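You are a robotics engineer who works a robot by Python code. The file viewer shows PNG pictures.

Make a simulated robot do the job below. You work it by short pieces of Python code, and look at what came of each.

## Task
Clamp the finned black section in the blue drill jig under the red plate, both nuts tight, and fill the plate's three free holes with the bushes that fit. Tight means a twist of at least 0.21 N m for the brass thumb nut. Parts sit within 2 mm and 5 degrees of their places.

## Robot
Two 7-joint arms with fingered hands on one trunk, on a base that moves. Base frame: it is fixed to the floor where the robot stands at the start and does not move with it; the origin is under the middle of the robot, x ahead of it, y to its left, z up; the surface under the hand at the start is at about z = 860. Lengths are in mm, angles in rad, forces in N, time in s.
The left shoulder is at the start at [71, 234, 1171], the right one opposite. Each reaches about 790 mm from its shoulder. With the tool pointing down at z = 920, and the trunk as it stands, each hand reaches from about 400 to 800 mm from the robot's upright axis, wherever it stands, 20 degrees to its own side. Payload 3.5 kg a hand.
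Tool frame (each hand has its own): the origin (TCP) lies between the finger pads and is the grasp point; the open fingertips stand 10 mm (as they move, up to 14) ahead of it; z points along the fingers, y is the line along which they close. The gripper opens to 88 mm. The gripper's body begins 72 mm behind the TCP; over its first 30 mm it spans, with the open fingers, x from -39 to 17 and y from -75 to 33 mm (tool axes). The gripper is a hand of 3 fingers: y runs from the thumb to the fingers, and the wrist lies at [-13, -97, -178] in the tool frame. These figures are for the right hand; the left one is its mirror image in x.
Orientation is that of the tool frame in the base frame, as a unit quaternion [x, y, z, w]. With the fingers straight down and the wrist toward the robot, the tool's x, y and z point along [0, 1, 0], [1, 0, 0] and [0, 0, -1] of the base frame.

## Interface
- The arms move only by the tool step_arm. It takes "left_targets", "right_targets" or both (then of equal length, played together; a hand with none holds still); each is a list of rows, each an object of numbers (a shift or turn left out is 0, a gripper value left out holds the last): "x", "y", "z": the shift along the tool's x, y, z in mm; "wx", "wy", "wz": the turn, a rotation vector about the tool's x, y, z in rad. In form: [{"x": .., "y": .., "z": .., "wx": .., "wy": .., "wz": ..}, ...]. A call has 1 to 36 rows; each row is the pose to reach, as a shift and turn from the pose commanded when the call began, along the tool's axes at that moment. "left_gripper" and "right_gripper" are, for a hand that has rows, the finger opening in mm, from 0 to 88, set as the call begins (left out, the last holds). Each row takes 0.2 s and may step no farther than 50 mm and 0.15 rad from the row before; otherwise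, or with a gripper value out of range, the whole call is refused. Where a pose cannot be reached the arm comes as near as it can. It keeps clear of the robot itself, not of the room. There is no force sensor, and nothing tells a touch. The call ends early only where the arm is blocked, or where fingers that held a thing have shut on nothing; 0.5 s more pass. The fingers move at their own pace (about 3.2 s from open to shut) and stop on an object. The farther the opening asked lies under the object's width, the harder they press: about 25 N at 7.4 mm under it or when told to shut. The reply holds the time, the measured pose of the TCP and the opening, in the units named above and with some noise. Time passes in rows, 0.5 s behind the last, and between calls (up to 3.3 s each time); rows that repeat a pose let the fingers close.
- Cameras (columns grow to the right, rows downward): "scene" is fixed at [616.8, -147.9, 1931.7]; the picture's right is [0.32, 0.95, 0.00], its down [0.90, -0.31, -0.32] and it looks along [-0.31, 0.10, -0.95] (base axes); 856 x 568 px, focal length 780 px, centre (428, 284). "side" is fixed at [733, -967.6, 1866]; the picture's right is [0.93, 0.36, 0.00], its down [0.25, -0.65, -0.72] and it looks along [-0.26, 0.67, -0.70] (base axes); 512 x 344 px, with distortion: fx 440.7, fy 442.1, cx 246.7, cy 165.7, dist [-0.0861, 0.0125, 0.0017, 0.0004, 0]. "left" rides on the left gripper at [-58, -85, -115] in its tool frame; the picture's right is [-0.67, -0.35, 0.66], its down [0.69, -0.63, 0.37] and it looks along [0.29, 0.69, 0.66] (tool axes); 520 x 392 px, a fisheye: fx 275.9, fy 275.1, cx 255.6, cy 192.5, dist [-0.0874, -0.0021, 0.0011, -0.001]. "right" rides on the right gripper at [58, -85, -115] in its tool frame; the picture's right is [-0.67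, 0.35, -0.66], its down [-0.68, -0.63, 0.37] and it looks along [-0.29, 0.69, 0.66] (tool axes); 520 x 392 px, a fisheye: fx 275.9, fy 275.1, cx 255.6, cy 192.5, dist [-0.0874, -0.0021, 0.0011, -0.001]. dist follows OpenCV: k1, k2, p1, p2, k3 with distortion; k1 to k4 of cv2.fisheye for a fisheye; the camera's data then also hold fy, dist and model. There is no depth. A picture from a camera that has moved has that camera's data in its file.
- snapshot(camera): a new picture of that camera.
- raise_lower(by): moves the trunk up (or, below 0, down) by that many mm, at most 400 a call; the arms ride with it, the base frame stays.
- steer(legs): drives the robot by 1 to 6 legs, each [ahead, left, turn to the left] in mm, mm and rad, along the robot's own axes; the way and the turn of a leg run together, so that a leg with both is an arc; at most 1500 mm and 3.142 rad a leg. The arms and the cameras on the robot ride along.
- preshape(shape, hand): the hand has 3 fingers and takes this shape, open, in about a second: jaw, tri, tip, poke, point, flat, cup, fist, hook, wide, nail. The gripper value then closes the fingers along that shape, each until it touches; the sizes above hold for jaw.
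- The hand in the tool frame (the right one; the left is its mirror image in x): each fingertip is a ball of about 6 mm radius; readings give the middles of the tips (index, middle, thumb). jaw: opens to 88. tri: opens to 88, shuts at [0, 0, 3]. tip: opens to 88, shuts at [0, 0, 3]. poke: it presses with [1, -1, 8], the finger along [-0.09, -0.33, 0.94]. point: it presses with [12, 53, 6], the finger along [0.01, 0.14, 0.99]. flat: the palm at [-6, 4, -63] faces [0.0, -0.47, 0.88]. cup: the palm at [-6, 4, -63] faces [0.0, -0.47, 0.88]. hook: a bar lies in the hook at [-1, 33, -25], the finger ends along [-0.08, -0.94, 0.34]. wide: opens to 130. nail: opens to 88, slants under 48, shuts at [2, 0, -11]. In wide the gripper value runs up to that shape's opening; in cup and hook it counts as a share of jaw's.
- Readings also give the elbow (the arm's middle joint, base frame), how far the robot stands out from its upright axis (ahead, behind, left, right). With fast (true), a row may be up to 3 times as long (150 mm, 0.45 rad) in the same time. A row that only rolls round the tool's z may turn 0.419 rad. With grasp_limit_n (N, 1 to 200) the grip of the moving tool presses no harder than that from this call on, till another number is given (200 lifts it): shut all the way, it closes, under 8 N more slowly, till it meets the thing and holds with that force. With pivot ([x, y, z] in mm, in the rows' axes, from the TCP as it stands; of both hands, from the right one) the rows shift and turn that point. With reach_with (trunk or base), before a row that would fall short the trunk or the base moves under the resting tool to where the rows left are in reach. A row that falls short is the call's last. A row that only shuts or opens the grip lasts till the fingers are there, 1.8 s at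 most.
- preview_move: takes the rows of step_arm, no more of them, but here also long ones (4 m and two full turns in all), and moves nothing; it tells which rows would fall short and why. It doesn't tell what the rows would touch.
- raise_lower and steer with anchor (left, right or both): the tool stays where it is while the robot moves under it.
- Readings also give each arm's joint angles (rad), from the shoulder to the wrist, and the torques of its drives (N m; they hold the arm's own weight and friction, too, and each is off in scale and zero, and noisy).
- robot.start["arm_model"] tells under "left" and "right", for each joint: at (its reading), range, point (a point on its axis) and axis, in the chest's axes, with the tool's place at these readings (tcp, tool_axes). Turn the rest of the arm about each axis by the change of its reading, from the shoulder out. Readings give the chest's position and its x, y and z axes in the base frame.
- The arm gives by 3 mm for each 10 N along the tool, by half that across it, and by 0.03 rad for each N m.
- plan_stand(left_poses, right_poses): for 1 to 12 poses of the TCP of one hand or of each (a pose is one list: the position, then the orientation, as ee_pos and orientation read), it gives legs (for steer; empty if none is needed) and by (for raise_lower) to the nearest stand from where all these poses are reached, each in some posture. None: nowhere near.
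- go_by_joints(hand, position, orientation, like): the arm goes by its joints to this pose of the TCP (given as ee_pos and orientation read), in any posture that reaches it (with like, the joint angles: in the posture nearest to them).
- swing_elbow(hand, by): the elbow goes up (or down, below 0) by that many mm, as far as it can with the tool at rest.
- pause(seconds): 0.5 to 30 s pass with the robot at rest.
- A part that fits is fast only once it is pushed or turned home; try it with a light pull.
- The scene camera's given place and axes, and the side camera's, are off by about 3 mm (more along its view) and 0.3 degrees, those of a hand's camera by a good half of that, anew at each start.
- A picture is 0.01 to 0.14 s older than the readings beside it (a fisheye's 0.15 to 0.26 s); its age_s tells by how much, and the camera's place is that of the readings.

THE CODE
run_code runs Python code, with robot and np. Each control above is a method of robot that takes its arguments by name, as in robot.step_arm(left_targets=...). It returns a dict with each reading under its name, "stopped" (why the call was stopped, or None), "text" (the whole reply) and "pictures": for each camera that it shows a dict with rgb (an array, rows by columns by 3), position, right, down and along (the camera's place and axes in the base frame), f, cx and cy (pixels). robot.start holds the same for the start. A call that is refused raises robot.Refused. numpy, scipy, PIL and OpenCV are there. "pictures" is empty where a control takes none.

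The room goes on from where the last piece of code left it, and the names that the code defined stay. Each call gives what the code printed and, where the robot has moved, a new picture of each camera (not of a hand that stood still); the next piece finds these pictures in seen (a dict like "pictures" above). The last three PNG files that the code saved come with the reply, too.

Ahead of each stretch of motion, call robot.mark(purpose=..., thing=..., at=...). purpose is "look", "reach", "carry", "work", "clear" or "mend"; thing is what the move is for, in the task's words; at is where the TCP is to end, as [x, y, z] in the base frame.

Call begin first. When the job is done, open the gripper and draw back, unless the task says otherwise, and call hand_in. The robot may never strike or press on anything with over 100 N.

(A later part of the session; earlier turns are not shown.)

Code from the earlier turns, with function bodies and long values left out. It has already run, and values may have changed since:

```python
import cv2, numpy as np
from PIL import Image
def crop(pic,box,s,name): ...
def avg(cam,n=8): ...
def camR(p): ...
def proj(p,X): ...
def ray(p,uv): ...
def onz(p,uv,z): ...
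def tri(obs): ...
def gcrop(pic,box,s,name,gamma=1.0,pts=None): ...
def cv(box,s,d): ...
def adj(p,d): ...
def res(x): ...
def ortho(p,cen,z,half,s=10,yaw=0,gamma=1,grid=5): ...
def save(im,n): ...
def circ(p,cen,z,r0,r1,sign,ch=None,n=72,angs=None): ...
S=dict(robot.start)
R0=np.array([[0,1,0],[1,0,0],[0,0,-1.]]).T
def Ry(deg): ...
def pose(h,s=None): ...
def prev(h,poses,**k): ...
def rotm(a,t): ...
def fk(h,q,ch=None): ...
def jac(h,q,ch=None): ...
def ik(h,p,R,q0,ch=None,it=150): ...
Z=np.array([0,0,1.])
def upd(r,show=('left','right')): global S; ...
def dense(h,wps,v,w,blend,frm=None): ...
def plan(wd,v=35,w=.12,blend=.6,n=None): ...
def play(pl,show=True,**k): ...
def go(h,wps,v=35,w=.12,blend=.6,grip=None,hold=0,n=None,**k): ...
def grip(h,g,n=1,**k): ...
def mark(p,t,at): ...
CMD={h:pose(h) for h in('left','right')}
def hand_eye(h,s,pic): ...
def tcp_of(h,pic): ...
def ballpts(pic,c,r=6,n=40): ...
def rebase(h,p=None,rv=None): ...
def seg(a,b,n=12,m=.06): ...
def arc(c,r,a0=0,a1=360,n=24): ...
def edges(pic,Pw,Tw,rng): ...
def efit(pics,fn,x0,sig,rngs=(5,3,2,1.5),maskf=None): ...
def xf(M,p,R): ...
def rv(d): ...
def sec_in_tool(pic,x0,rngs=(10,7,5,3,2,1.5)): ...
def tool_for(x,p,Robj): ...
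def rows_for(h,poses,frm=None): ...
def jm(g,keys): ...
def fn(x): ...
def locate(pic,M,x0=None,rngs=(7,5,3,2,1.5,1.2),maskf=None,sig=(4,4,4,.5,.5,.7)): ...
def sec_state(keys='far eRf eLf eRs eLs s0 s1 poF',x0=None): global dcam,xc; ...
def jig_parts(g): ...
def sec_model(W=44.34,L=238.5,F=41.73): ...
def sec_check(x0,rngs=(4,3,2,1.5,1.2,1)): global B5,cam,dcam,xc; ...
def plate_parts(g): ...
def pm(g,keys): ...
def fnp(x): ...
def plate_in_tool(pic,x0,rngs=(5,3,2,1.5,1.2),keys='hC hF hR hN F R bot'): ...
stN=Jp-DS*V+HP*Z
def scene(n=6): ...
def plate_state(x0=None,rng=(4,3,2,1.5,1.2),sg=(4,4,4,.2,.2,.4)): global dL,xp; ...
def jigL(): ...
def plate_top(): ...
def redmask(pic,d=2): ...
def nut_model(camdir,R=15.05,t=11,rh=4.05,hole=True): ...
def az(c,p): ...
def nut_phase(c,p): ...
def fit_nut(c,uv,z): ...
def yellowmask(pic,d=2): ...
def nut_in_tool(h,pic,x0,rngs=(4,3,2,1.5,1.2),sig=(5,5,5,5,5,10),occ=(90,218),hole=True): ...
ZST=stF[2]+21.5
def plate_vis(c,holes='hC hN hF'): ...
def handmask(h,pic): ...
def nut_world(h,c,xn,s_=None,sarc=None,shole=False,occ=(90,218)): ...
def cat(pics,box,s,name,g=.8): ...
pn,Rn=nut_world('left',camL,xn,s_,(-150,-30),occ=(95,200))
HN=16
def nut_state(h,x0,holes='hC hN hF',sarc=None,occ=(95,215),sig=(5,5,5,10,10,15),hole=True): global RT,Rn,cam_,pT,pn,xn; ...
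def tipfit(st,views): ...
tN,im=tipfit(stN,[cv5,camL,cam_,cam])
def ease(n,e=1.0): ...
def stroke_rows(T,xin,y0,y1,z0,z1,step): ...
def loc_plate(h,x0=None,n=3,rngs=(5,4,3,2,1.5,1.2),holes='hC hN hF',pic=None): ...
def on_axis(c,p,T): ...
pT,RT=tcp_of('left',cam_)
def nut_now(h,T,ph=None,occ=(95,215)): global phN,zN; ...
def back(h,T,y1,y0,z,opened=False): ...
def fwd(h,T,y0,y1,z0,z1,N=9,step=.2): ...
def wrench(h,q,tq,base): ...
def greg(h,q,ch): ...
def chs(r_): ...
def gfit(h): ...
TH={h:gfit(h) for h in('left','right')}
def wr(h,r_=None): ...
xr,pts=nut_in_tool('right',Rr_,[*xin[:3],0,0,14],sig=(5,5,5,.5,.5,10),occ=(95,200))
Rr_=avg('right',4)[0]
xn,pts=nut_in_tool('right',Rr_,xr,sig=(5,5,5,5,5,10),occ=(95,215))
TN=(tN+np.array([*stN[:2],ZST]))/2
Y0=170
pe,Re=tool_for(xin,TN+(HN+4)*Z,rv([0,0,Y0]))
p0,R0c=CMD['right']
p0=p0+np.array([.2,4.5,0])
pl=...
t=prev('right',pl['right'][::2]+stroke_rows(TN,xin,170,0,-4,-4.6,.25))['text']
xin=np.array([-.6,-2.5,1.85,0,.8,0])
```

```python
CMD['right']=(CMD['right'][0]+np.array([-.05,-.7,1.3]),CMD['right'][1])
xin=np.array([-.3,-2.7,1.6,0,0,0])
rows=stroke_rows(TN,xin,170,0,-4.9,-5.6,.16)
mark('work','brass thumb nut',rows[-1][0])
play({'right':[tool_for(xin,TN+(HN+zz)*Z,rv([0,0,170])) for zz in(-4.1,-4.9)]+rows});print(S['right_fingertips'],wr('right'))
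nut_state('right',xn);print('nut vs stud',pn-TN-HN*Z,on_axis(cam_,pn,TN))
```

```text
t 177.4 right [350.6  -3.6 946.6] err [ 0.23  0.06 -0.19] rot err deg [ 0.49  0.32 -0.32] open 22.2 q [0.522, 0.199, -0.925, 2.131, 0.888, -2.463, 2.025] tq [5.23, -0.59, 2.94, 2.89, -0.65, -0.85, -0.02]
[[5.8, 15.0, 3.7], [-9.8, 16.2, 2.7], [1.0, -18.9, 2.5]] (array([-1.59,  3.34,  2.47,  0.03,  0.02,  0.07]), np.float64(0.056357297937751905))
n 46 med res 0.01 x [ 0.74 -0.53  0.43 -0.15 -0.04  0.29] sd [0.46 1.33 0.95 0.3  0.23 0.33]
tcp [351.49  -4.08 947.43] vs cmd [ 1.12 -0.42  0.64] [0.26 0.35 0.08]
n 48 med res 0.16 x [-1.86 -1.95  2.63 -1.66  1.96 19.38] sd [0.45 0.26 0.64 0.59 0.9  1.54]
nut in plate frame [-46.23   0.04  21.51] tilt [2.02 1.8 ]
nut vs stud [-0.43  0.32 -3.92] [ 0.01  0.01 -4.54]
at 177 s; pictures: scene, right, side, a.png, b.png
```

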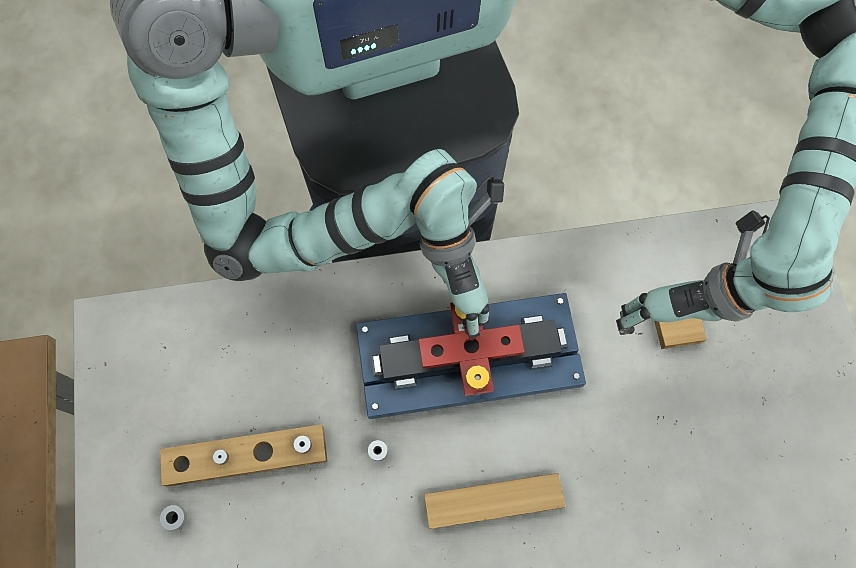

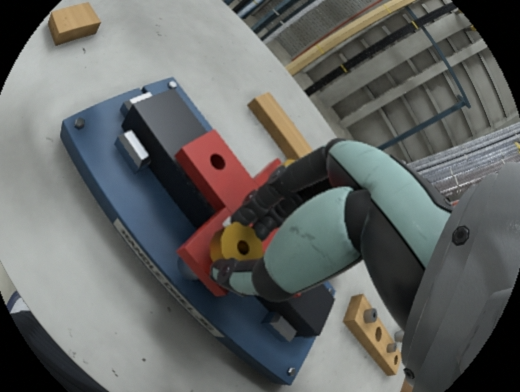

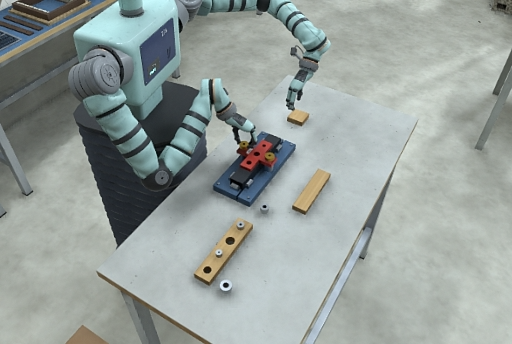

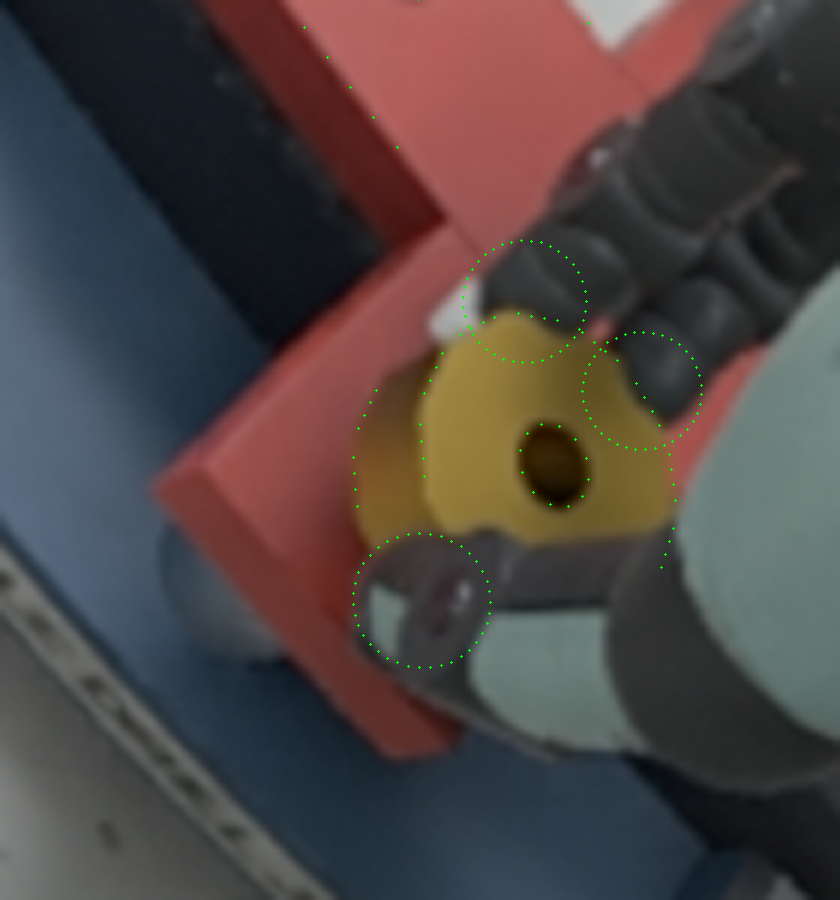

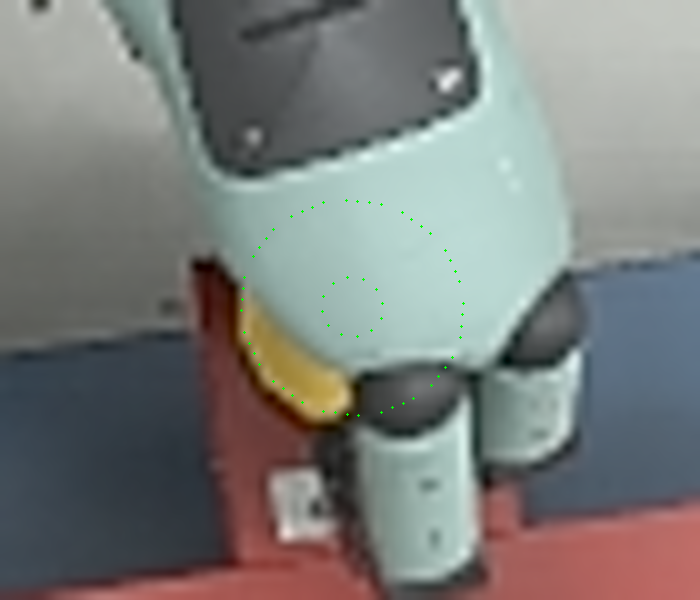

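```python
im=Image.fromarray(cam_['rgb']).crop((90,190,250,360)).resize((800,850),Image.BICUBIC).rotate(46);im.save('c.png')
xin=np.array([-.2,-2.6,2.4,0,0,0]);z=-4.7
print(prev('right',stroke_rows(TN,xin,0,180,z,z,.3)+stroke_rows(TN,xin,180,10,z,z,.3))['text'])
def back(h,T,y1,y0,z,opened=False):
    rows=stroke_rows(T,xin,y1,y0,z,z,.3)
    play({h:([] if opened else [CMD[h]]*2)+rows},**{h+'_gripper':41})
back('right',TN,0,180,z)
nut_now('right',TN,xn[5],occ=(95,200));ph=phN;print('== z',zN)
for k in range(2):
    rows=stroke_rows(TN,xin,180,10,z-.2,z-.8,.2)
    play({'right':[CMD['right']]*3+rows},right_gripper=0,grasp_limit_n=9);z-=.6
    w_=wr('right');print('== wrench',w_,S['right_fingertips'])
    back('right',TN,10,180,z)
    nut_now('right',TN,(ph-170)%30,occ=(95,200))
    slip=(phN-(ph-170)+15)%30-15;ph=phN;print('== slip',slip,'z',zN,z)
```

```text
every row is in reach
right fingertips at the last pose, as now bent (base frame): [[365.0, 4.0, 942.0], [369.0, -10.0, 943.0], [332.0, -6.0, 944.0]]
t 181.6 right [350.8  -7.9 946. ] err [ 0.93  1.06 -0.89] rot err deg [0.   0.32 0.16] open 41.2 q [1.223, 0.367, -1.237, 1.395, 2.56, -2.115, -1.164] tq [11.09, 2.86, 5.18, 1.43, 0.22, 0.07, 0.06]
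n 103 med res 0.1 x [-5.74 -7.68 -0.99  0.36 -0.07 -4.81] sd [0.55 0.3  0.28 0.12 0.22 0.07]
tcp [349.3   -9.14 946.17] vs cmd [-0.57 -0.18 -0.72] [ 0.51  0.16 -4.7 ]
n 55 med res 0.11 x [-0.53 -2.52  2.79  0.3   1.15 19.76] sd [0.35 0.21 0.48 0.45 0.53 1.36]
nut in plate frame [-45.72  -0.54  20.43] tilt [-0.95 -0.29]
nut vs stud [-0.03 -0.34 -5.01] z on axis -5.22 phase 15.1 [[6.0, 26.7, 3.7], [-8.4, 26.7, 3.5], [0.9, -26.5, 2.3]]
== z -5.220504462223403
t 186.9 right [350.8  -3.1 943.6] err [ 0.98  0.67 -2.49] rot err deg [ 0.41 -0.05 -0.18] open 23.5 q [0.656, 0.361, -1.026, 2.171, 0.944, -2.241, 1.944] tq [7.25, 1.73, 5.03, 2.54, -1.32, -1.17, -0.01]
== wrench (array([-4.79,  3.37, -0.12,  0.02,  0.03,  0.06]), np.float64(0.05482666540920232)) [[4.9, 14.0, 2.8], [-9.2, 16.9, 1.6], [0.2, -17.8, 2.4]]
t 191.0 right [351.2  -9.9 945.1] err [ 1.33 -0.94 -1.19] rot err deg [ 0.08  0.24 -0.16] open 40.1 q [1.251, 0.377, -1.276, 1.4, 2.569, -2.068, -1.194] tq [11.13, 2.71, 5.19, 1.16, 0.24, 0.04, 0.05]
n 103 med res 0.1 x [-0.62 -1.45 -1.4   0.27 -0.15 -0.93] sd [0.59 0.31 0.28 0.12 0.24 0.07]
tcp [350.49  -8.54 944.93] vs cmd [ 0.61  0.43 -1.36] [ 0.35  0.01 -0.98]
n 52 med res 0.1 x [ 0.89 -2.11  2.82  0.27  0.53 31.59] sd [0.33 0.2  0.44 0.43 0.47 1.31]
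nut in plate frame [-46.17  -0.34  19.21] tilt [-0.5  -0.17]
nut vs stud [-0.44 -0.06 -6.23] z on axis -5.88 phase 0.6 [[5.9, 25.7, 2.7], [-9.2, 26.0, 3.2], [0.5, -28.1, 2.7]]
== slip 5.552720976908233 z -5.88006984962999 -5.3
t 196.2 right [350.6  -2.4 945.2] err [ 0.78  1.37 -0.29] rot err deg [ 0.57 -0.03 -0.43] open 23.2 q [0.717, 0.398, -1.08, 2.168, 0.974, -2.21, 2.009] tq [7.89, 2.65, 5.86, 1.92, -1.54, -1.13, -0.04]
== wrench (array([-7.28,  1.83,  0.55, -0.  ,  0.  , -0.06]), np.float64(0.054851550274711273)) [[4.7, 14.2, 3.4], [-9.7, 18.7, 1.5], [-0.8, -18.0, 2.8]]
t 200.0 right [350.8  -8.7 943.9] err [ 0.93  0.26 -1.79] rot err deg [0.41 0.41 0.  ] open 41.6 q [1.265, 0.384, -1.299, 1.398, 2.573, -2.039, -1.223] tq [11.07, 3.12, 5.24, 1.33, 0.3, 0.03, 0.04]
n 102 med res 0.1 x [-5.13 -6.68 -0.4  -0.33 -0.07 -4.64] sd [0.55 0.31 0.31 0.13 0.22 0.07]
tcp [349.72  -9.72 944.86] vs cmd [-0.15 -0.76 -0.83] [ 0.19  0.18 -4.52]
n 55 med res 0.11 x [ 0.53 -3.47  1.94  0.38  0.4  17.93] sd [0.33 0.2  0.44 0.42 0.45 1.35]
nut in plate frame [-46.37  -0.18  18.26] tilt [-0.23  0.18]
nut vs stud [-0.6   0.13 -7.18] z on axis -6.58 phase 13.4 [[5.0, 26.3, 2.3], [-8.5, 25.8, 3.2], [0.5, -27.2, 2.1]]
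== slip 2.803007576057297 z -6.581122496755029 -5.8999999999999995
at 200 s; pictures: scene, right, side, c.png, a.png, b.png
```

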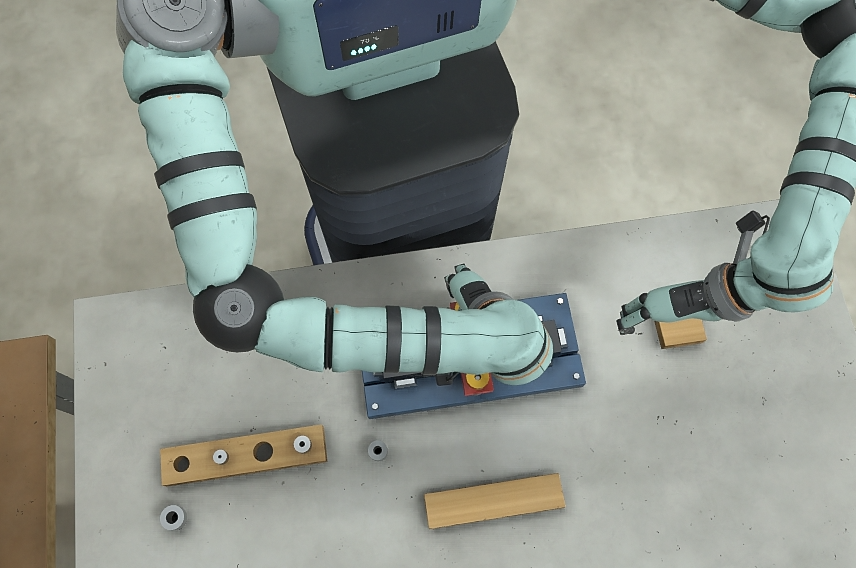

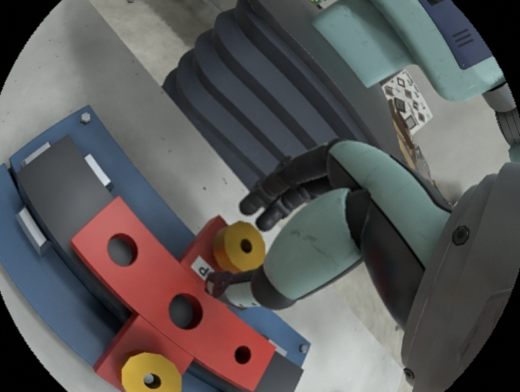

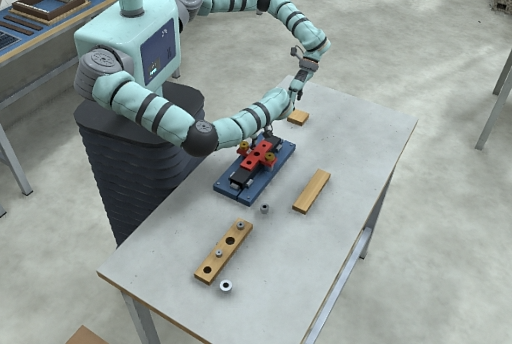

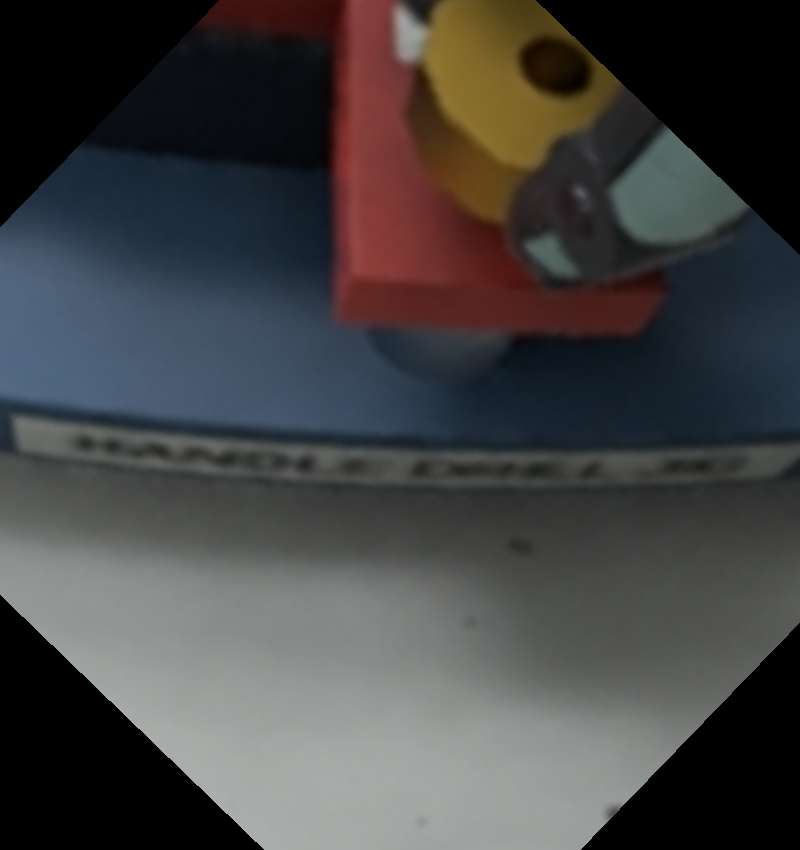

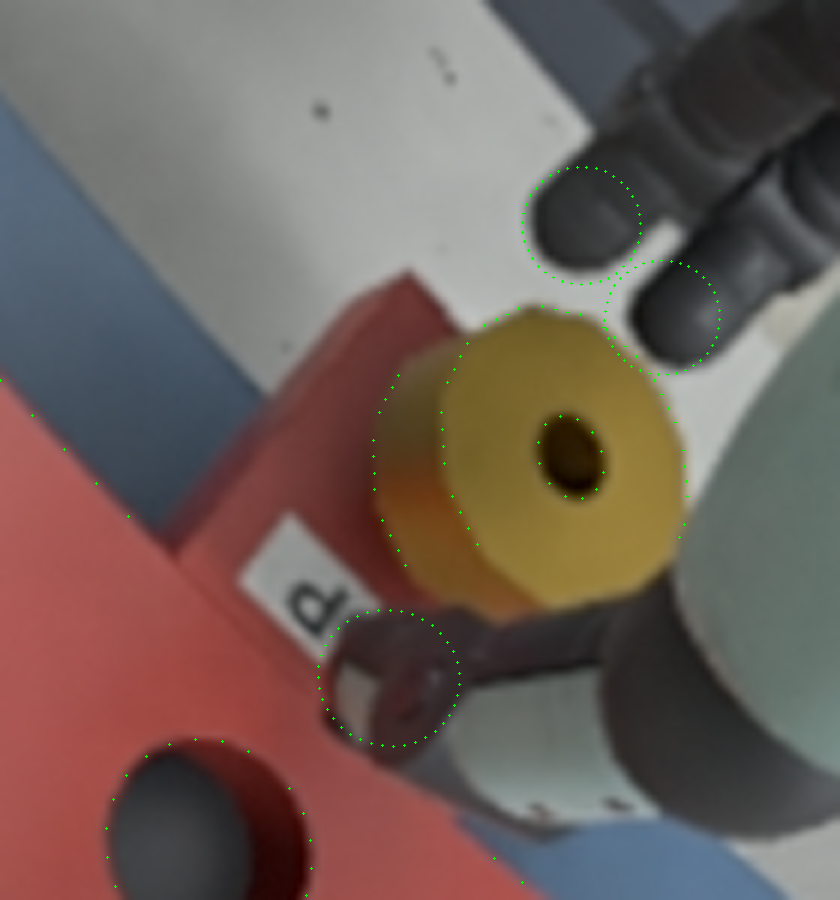

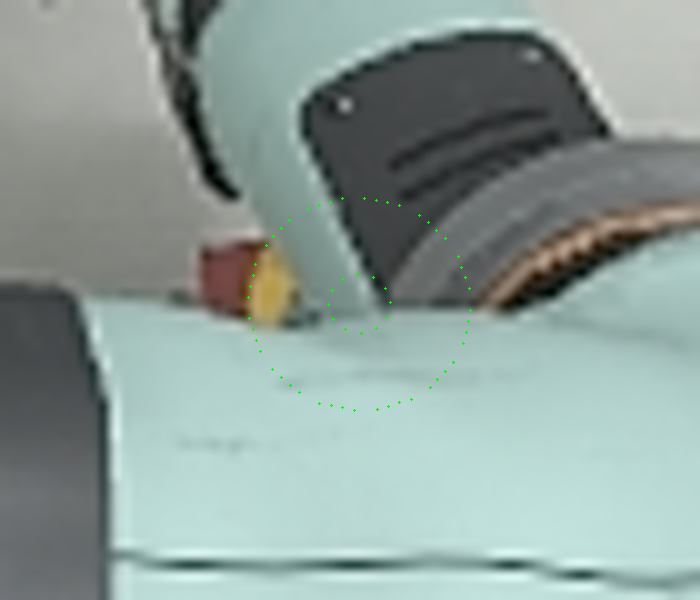

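```python
CORR=np.array([-1.6,.7,0])
def nut_pose(T,xin,y,z): 
    p,R=tool_for(xin,T+(HN+z)*Z,rv([0,0,y]));return p+CORR*(1+np.cos(np.radians(y-5)))/2,R
def stroke_rows(T,xin,y0,y1,z0,z1,step):
    n=int(np.ceil(abs(np.radians(y1-y0))/step))+1
    return [nut_pose(T,xin,y0+(y1-y0)*t,z0+(z1-z0)*t) for t in ease(n)]
z=-6.2
for k in range(4):
    rows=stroke_rows(TN,xin,180,10,z,z-.6,.2)
    play({'right':[nut_pose(TN,xin,180,z)]*3+rows},right_gripper=0,grasp_limit_n=9);z-=.6
    w_=wr('right');print('== wrench',w_,S['right_fingertips'])
    back('right',TN,10,180,z)
    nut_now('right',TN,(ph-166)%30,occ=(95,200))
    slip=(phN-(ph-170)+15)%30-15;ph=phN;print('== slip',slip,'z',zN,z)
    if zN<-8.75: break
```

```text
t 205.3 right [349.3  -3.5 943.6] err [ 1.08 -0.43 -1.19] rot err deg [-0.03  0.32 -0.18] open 24.2 q [0.775, 0.426, -1.127, 2.171, 1.016, -2.201, 2.066] tq [7.77, -0.07, 4.16, 3.09, -0.28, -0.29, 0.01]
== wrench (array([-0.26,  0.02, -0.05,  0.04, -0.  , -0.01]), np.float64(0.05456662133661744)) [[4.4, 16.6, 2.0], [-9.8, 17.8, 3.0], [0.4, -19.3, 2.4]]
t 209.4 right [351.4 -10.4 944.1] err [ 1.53 -1.44 -0.69] rot err deg [0.32 0.16 0.16] open 39.8 q [1.29, 0.391, -1.339, 1.4, 2.574, -1.99, -1.258] tq [11.28, 2.87, 5.33, 1.19, 0.25, 0.13, 0.05]
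n 104 med res 0.1 x [-1.21 -0.81 -0.63  0.01 -0.05 -0.78] sd [0.53 0.29 0.26 0.12 0.22 0.07]
tcp [349.55  -8.63 944.09] vs cmd [-0.32  0.33 -0.7 ] [ 0.42  0.02 -0.76]
n 53 med res 0.09 x [-0.23 -2.22  2.71 -0.09  0.84 27.41] sd [0.35 0.21 0.48 0.47 0.53 1.41]
nut in plate frame [-46.    -0.31  18.26] tilt [-0.73 -0.63]
nut vs stud [-0.26 -0.07 -7.18] z on axis -6.99 phase 26.6 [[5.1, 25.8, 4.2], [-9.9, 26.1, 3.4], [0.0, -27.3, 1.7]]
== slip 3.232345163223357 z -6.990911854671708 -6.8
t 214.7 right [351.2  -2.5 943. ] err [ 2.98  0.57 -1.19] rot err deg [ 0.24  0.1  -0.34] open 20.4 q [0.836, 0.457, -1.183, 2.171, 1.03, -2.159, 2.119] tq [6.74, 1.74, 3.69, 2.45, -0.13, -0.55, -0.01]
== wrench (array([0.15, 2.32, 1.59, 0.03, 0.02, 0.07]), np.float64(0.05452401219273705)) [[6.5, 14.6, 3.7], [-8.6, 17.1, 3.4], [1.0, -18.9, 1.9]]
t 218.7 right [350.   -8.7 943.2] err [ 0.13  0.26 -0.99] rot err deg [0.16 0.32 0.  ] open 40.7 q [1.314, 0.394, -1.372, 1.398, 2.588, -1.958, -1.285] tq [11.17, 3.33, 5.27, 1.15, 0.26, 0.0, 0.04]
n 101 med res 0.11 x [-4.29 -5.71 -0.1   0.16 -0.19 -4.17] sd [0.66 0.31 0.31 0.12 0.27 0.07]
tcp [350.31  -8.46 943.99] vs cmd [ 0.44  0.5  -0.2 ] [ 0.48  0.07 -4.21]
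n 54 med res 0.1 x [ 0.69 -1.94  2.17  0.69  0.48 16.86] sd [0.34 0.2  0.45 0.43 0.51 1.36]
nut in plate frame [-46.02  -0.38  17.62] tilt [-0.41  0.17]
nut vs stud [-0.3  -0.14 -7.82] z on axis -7.66 phase 12.7 [[5.9, 27.0, 3.1], [-8.6, 25.9, 3.1], [0.1, -27.4, 1.9]]
== slip 6.007874127426703 z -7.656906199843547 -7.3999999999999995
t 224.0 right [349.1  -2.6 942.4] err [ 0.88  0.47 -1.19] rot err deg [ 0.47  0.2  -0.18] open 22.2 q [0.909, 0.483, -1.243, 2.176, 1.061, -2.126, 2.18] tq [8.03, 1.42, 4.35, 2.27, -0.39, -0.24, 0.0]
== wrench (array([-1.82, -1.15,  1.95,  0.02,  0.01, -0.07]), np.float64(0.05412040899653675)) [[4.9, 16.1, 2.6], [-9.7, 17.3, 4.6], [-0.2, -17.9, 1.9]]
t 228.0 right [351.3  -8.2 942.1] err [ 1.43  0.76 -1.49] rot err deg [ 0.57  0.41 -0.16] open 40.5 q [1.342, 0.403, -1.412, 1.401, 2.599, -1.908, -1.323] tq [11.2, 3.47, 5.28, 0.78, 0.23, -0.02, 0.07]
n 100 med res 0.1 x [-5.44 -7.38 -0.6  -0.17 -0.04 -5.3 ] sd [0.52 0.29 0.28 0.12 0.22 0.07]
tcp [350.16  -9.25 942.75] vs cmd [ 0.29 -0.29 -0.84] [ 0.49  0.16 -5.44]
n 53 med res 0.1 x [ 0.79 -2.75  2.72  0.69  0.43 26.75] sd [0.36 0.21 0.47 0.44 0.53 1.38]
nut in plate frame [-46.16  -0.38  16.94] tilt [-0.26  0.18]
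nut vs stud [-0.43 -0.11 -8.49] z on axis -8.21 phase 21.3 [[5.1, 26.7, 2.5], [-9.2, 26.4, 2.9], [0.0, -27.1, 2.3]]
== slip -1.3468674613482676 z -8.213118353645996 -7.999999999999999
t 233.2 right [348.6  -2.9 941.7] err [ 0.38  0.17 -1.29] rot err deg [ 0.21  0.42 -0.18] open 23.6 q [0.965, 0.501, -1.292, 2.171, 1.077, -2.089, 2.218] tq [8.52, 2.39, 5.62, 1.97, -0.82, -0.63, 0.02]
== wrench (array([-3.06, -0.08, -0.39,  0.02, -0.  , -0.03]), np.float64(0.05361030600065927)) [[5.7, 17.2, 2.7], [-9.2, 18.3, 3.2], [0.1, -18.3, 2.1]]
t 237.3 right [351.   -8.5 942.4] err [ 1.13  0.46 -0.59] rot err deg [0.41 0.24 0.  ] open 39.8 q [1.367, 0.403, -1.452, 1.395, 2.611, -1.871, -1.358] tq [10.5, 4.49, 5.18, 0.74, 0.31, 0.08, 0.04]
n 102 med res 0.1 x [-1.5  -1.78 -1.11  0.01 -0.09 -1.44] sd [0.53 0.27 0.26 0.11 0.22 0.07]
tcp [350.01  -8.66 941.76] vs cmd [ 0.14  0.3  -1.23] [ 0.6  -0.04 -1.36]
n 50 med res 0.1 x [ 0.27 -2.13  3.19  0.69  0.51  0.93] sd [0.37 0.21 0.48 0.44 0.51 1.25]
nut in plate frame [-46.    -0.43  16.42] tilt [-0.55  0.  ]
nut vs stud [-0.28 -0.19 -9.02] z on axis -8.9 phase 29.6 [[5.3, 26.0, 3.3], [-8.9, 25.5, 3.5], [-0.2, -27.2, 3.1]]
== slip -1.739320067242602 z -8.897474962499246 -8.6
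at 237 s; pictures: scene, side, a.png, b.png
```

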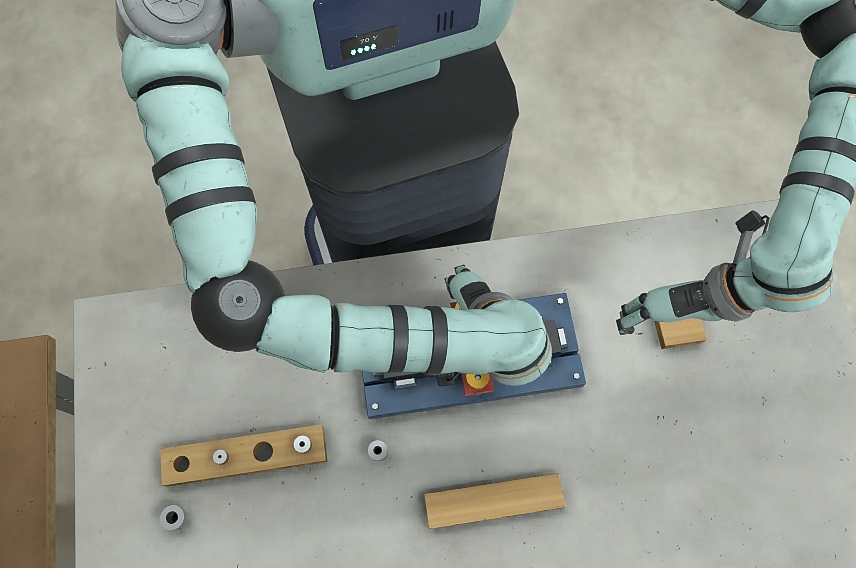

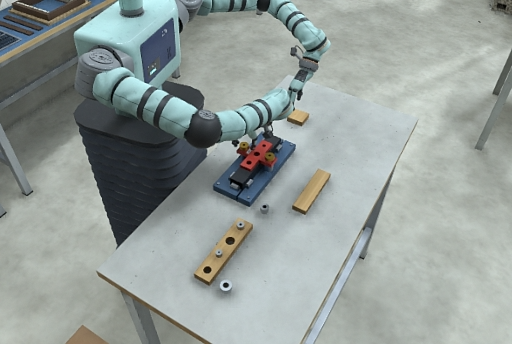

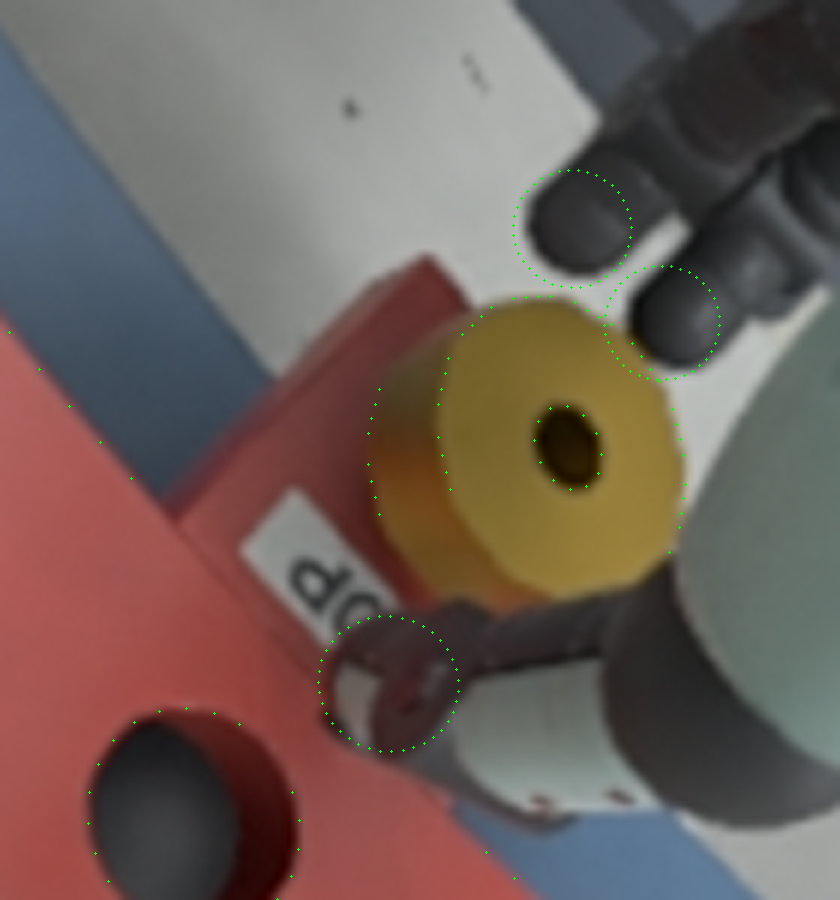

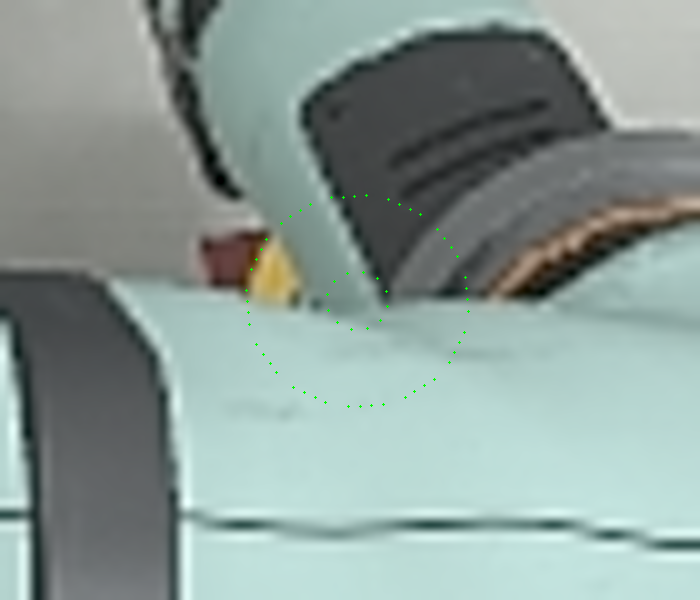

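```python
TH['right']=gfit('right');yaw=180;z=-8.5
for k,dy in enumerate((110,60)):
    rows=stroke_rows(TN,xin,yaw,yaw-dy,z,z-dy/290,.18);yaw-=dy;z-=dy/290
    play({'right':([CMD['right']]*3 if k==0 else [])+rows},right_gripper=0,grasp_limit_n=12)
    w_=wr('right');print('== wrench',w_,S['right_fingertips'])
    nut_now('right',TN,xn[5],occ=(95,215));print('== phase',phN,'in hand',xn[5],zN)
    if w_[0][5]>.12: break
```

```text
right 60 res [0.3  0.41 0.1  0.14 0.03 0.04 0.02]
t 241.6 right [347.3  -4.5 942.7] err [ 0.74  0.29 -0.01] rot err deg [ 0.25  0.07 -0.15] open 22.3 q [1.216, 0.803, -1.485, 2.107, 1.126, -0.887, 0.766] tq [9.24, 4.25, 6.49, 1.63, -0.18, 0.63, 0.04]
== wrench (array([-0.86, -3.21,  0.11, -0.02, -0.01, -0.03]), np.float64(0.05303876035124153)) [[5.2, 17.4, 3.1], [-9.2, 16.7, 3.6], [-0.2, -18.1, 2.2]]
n 31 med res 0.07 x [ 2.75 -0.62 -1.2  -0.03  0.15  0.07] sd [0.63 0.92 1.44 0.27 0.37 0.28]
tcp [348.94  -5.36 941.27] vs cmd [ 2.38 -0.57 -1.44] [ 0.15  0.43 -0.01]
n 46 med res 0.1 x [-0.38 -1.93  3.64 -0.52 -0.59  2.47] sd [0.35 0.2  0.48 0.5  0.58 1.34]
nut in plate frame [-45.18  -0.11  16.34] tilt [-0.17 -0.57]
nut vs stud [ 0.58 -0.02 -9.09] z on axis -8.58 phase 12.5 [[5.2, 17.4, 3.1], [-9.2, 16.7, 3.6], [-0.2, -18.1, 2.2]]
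== phase 12.453866981168474 in hand 2.4653064824705475 -8.575858200500647
t 243.4 right [349.3  -3.6 941.1] err [ 1.08 -0.53 -1.4 ] rot err deg [ 0.47  0.2  -0.18] open 22.6 q [1.026, 0.524, -1.346, 2.178, 1.086, -2.044, 2.26] tq [8.58, 1.3, 5.39, 2.33, -0.53, -0.23, 0.09]
== wrench (array([-1.02, -1.37, -0.01,  0.02,  0.02,  0.03]), np.float64(0.0532395110370418)) [[5.2, 17.4, 3.1], [-8.2, 17.7, 2.2], [-0.6, -17.5, 1.6]]
n 42 med res 0.01 x [ 0.37 -3.54 -0.4  -0.01  0.06  1.51] sd [0.52 1.33 1.04 0.26 0.24 0.38]
tcp [349.51  -4.24 942.02] vs cmd [ 1.29 -1.17 -0.48] [0.28 0.4  1.36]
n 46 med res 0.1 x [-0.63 -1.73  4.1  -0.69  0.09  2.85] sd [0.43 0.25 0.56 0.55 0.53 1.45]
nut in plate frame [-46.6   -0.07  17.56] tilt [0.27 0.48]
nut vs stud [-0.81  0.28 -7.88] z on axis -8.83 phase 14.2 [[5.2, 17.4, 3.1], [-8.2, 17.7, 2.2], [-0.6, -17.5, 1.6]]
== phase 14.211915267707743 in hand 2.84803670824105 -8.831562411815298
at 243 s; pictures: scene, right, side, a.png, b.png
```

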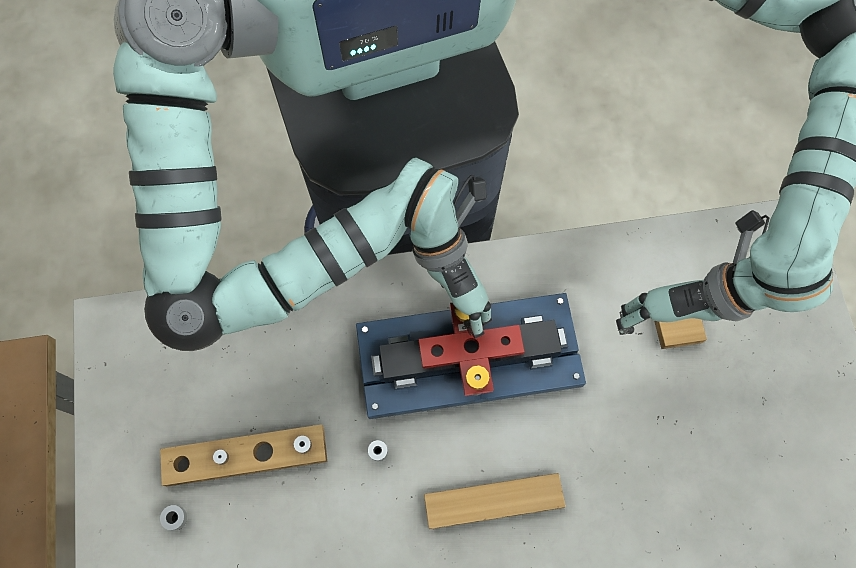

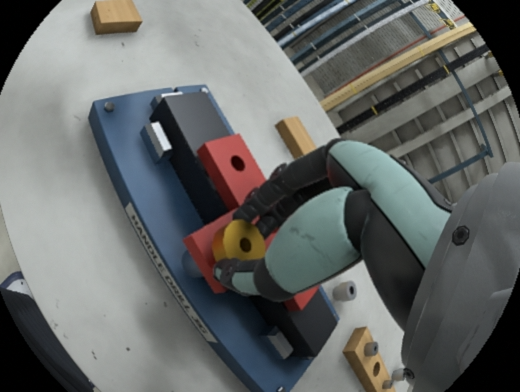

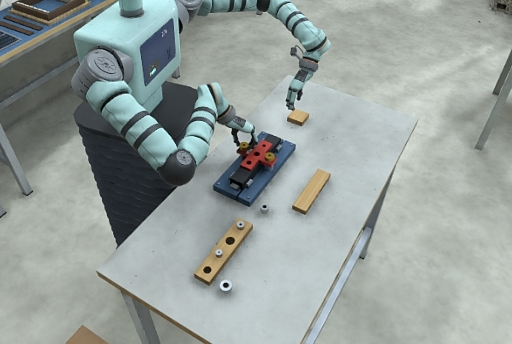

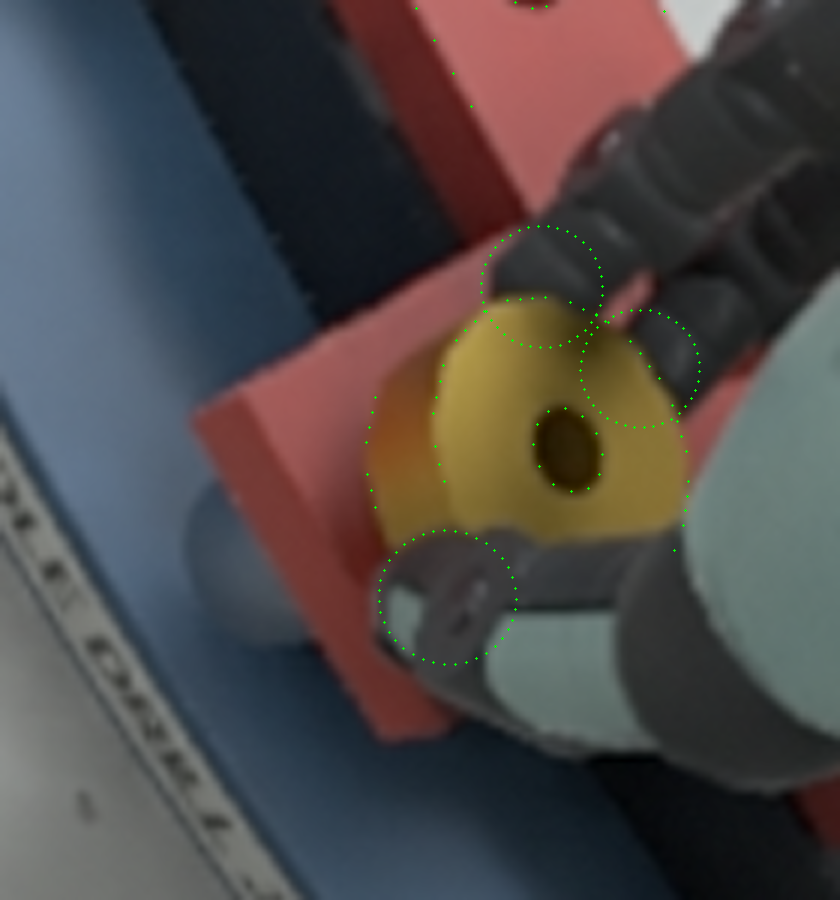

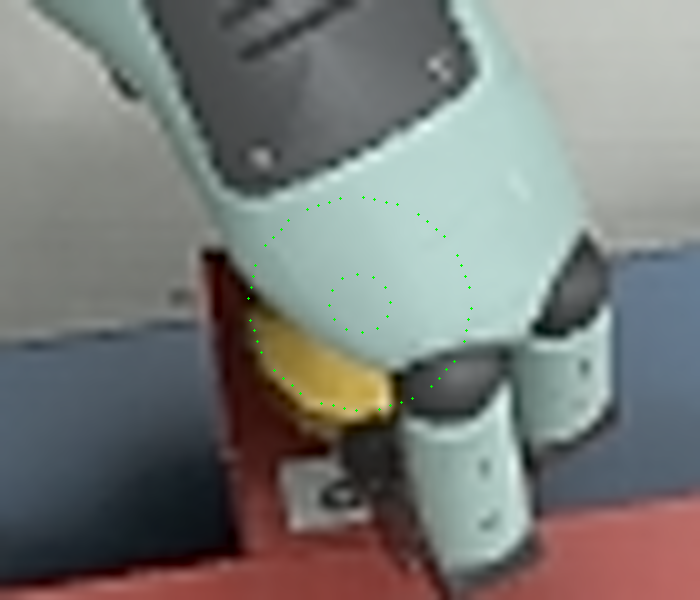

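```python
z=-8.7
back('right',TN,10,180,z);yaw=180
nut_now('right',TN,(phN+3)%30,occ=(95,200));print('== start',phN,zN);ih=(phN-yaw)%30
for k,dy in enumerate((45,45,45,35)):
    rows=stroke_rows(TN,xin,yaw,yaw-dy,z,z-.1,.15);yaw-=dy;z-=.1
    play({'right':([CMD['right']]*3 if k==0 else [])+rows},right_gripper=0,grasp_limit_n=13)
    w_=wr('right');print('== wrench',w_,S['right_fingertips'])
    nut_now('right',TN,ih+3,occ=(95,215));lag=(xn[5]-ih+10)%30-10;ih=xn[5];print('== phase',phN,'in hand',xn[5],'lag',lag,zN)
    if w_[0][5]>.11 or abs(lag)>8: break
```

```text
t 247.5 right [350.8  -8.2 941.3] err [ 0.93  0.76 -1.59] rot err deg [0.08 0.24 0.16] open 40.2 q [1.403, 0.403, -1.504, 1.391, 2.634, -1.829, -1.395] tq [11.04, 4.47, 5.62, 0.78, 0.29, 0.24, 0.06]
n 102 med res 0.1 x [-1.73 -1.57 -0.99  0.35 -0.15 -1.22] sd [0.57 0.29 0.26 0.12 0.24 0.07]
tcp [349.65  -8.07 942.04] vs cmd [-0.22  0.89 -0.85] [ 0.48  0.07 -1.09]
n 54 med res 0.09 x [ 0.35 -1.87  1.71  0.96  0.03 15.36] sd [0.33 0.19 0.44 0.42 0.46 1.27]
nut in plate frame [-46.5   -0.17  15.21] tilt [-0.03  0.48]
nut vs stud [ -0.73   0.15 -10.22] z on axis -9.47 phase 14.3 [[4.5, 26.5, 3.5], [-8.8, 26.0, 2.9], [0.1, -27.1, 2.8]]
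== start 14.270926833095729 -9.46819738851923
t 250.8 right [348.7  -9.3 941.2] err [ 0.89 -1.37 -1.59] rot err deg [0.11 0.04 0.03] open 21.8 q [1.307, 0.637, -1.466, 1.662, 2.344, -1.232, -0.963] tq [11.15, 5.2, 7.04, 0.24, 0.32, 0.28, -0.01]
== wrench (array([-2.08, -0.13, -1.74, -0.01, -0.01,  0.01]), np.float64(0.04515067554596046)) [[4.6, 16.3, 3.3], [-9.8, 18.3, 2.9], [0.8, -17.8, 2.4]]
n 75 med res 0.08 x [ 2.92 -0.68 -2.13  0.37  0.82  0.42] sd [0.87 0.33 0.36 0.16 0.38 0.05]
tcp [348.36  -8.02 941.59] vs cmd [ 0.56 -0.08 -1.2 ] [0.5  0.78 0.45]
n 48 med res 0.12 x [-0.01 -2.45  3.2  -0.04  0.28 19.27] sd [0.45 0.26 0.6  0.51 0.58 1.38]
nut in plate frame [-45.7   -0.13  16.23] tilt [ 0.61 -0.22]
nut vs stud [ 0.06  0.06 -9.2 ] z on axis -9.16 phase 4.7 [[4.6, 16.3, 3.3], [-9.8, 18.3, 2.9], [0.8, -17.8, 2.4]]
== phase 4.713010802679719 in hand 19.265754098205512 lag 4.994827265109784 -9.156955371864
t 252.7 right [347.4  -6.3 940.6] err [ 0.8  -0.52 -2.09] rot err deg [ 0.23  0.57 -0.34] open 22.6 q [1.395, 0.799, -1.656, 1.986, 1.553, -0.611, 0.066] tq [10.37, 6.5, 6.61, -0.07, -0.43, 0.43, -0.02]
== wrench (array([-4.19, -1.81,  0.54, -0.01,  0.06,  0.06]), np.float64(0.05448431302340856)) [[4.6, 16.3, 3.3], [-9.0, 17.3, 3.3], [0.8, -16.9, 2.1]]
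n 36 med res 0.01 x [ 2.36 -0.96 -1.26  0.06 -0.01  0.61] sd [0.52 0.69 0.91 0.27 0.27 0.18]
tcp [348.11  -6.02 941.53] vs cmd [ 1.5  -0.24 -1.16] [0.28 0.52 0.25]
n 47 med res 0.09 x [-0.7  -1.89  3.55 -0.57 -0.11 16.29] sd [0.33 0.19 0.43 0.44 0.53 1.35]
nut in plate frame [-45.72  -0.57  16.51] tilt [ 0.02 -0.39]
nut vs stud [-0.04 -0.37 -8.93] z on axis -9.29 phase 16.5 [[4.6, 16.3, 3.3], [-9.0, 17.3, 3.3], [0.8, -16.9, 2.1]]
== phase 16.542806834846644 in hand 16.29421106538175 lag -2.9715430328237638 -9.29287665044194
t 254.6 right [346.1  -4.6 941.1] err [-0.86 -0.84 -1.49] rot err deg [ 0.18  0.42 -0.18] open 21.9 q [1.157, 0.731, -1.457, 2.192, 0.925, -1.286, 1.473] tq [10.17, 4.82, 6.67, 1.04, -0.84, -0.49, 0.05]
== wrench (array([-2.76,  0.97, -2.19,  0.02,  0.01,  0.1 ]), np.float64(0.05088512968204467)) [[6.9, 14.5, 2.4], [-9.0, 17.3, 3.3], [-1.2, -18.2, 1.5]]
n 29 med res 0.09 x [ 1.88 -0.24 -0.75  0.06  0.03  0.31] sd [0.53 1.27 0.72 0.24 0.26 0.27]
tcp [348.67  -3.35 941.8 ] vs cmd [ 1.71  0.42 -0.79] [0.13 0.39 0.08]
n 52 med res 0.1 x [-0.41 -3.26  2.47 -0.77  0.49 24.02] sd [0.36 0.22 0.5  0.51 0.66 1.65]
nut in plate frame [-45.2    0.33  15.7 ] tilt [0.05 0.79]
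nut vs stud [ 0.63  0.42 -9.73] z on axis -8.95 phase 9.1 [[6.9, 14.5, 2.4], [-9.0, 17.3, 3.3], [-1.2, -18.2, 1.5]]
== phase 9.108881206794464 in hand 24.02226936633762 lag 7.7280583009558725 -8.953629080535165
t 256.3 right [348.6  -2.2 940.8] err [ 0.38  0.87 -1.69] rot err deg [0.24 0.1  0.14] open 21.3 q [1.093, 0.532, -1.41, 2.175, 1.087, -1.993, 2.297] tq [8.09, 6.73, 4.46, 1.2, -0.25, -1.21, 0.04]
== wrench (array([-1.11,  6.78, -0.36, -0.03,  0.01,  0.25]), np.float64(0.052861621609788856)) [[5.5, 13.5, 3.0], [-9.4, 17.7, 2.7], [-0.8, -17.1, 1.4]]
n 42 med res 0.02 x [ 1.19  1.07 -0.57 -0.03 -0.02  0.12] sd [0.51 1.01 0.98 0.25 0.23 0.27]
tcp [349.53  -1.86 941.97] vs cmd [ 1.31  1.21 -0.52] [0.12 0.12 0.35]
n 46 med res 0.1 x [-0.11 -4.36  2.42  0.22 -0.17 34.89] sd [0.38 0.24 0.52 0.51 0.53 1.4 ]
nut in plate frame [-45.65   0.01  15.82] tilt [ 0.06 -0.36]
nut vs stud [ 0.14  0.18 -9.62] z on axis -9.57 phase 15.2 [[5.5, 13.5, 3.0], [-9.4, 17.7, 2.7], [-0.8, -17.1, 1.4]]
== phase 15.233994003938932 in hand 34.88552432326975 lag 10.863254956932128 -9.568807441721901
at 256 s; pictures: scene, side, a.png, b.png
```

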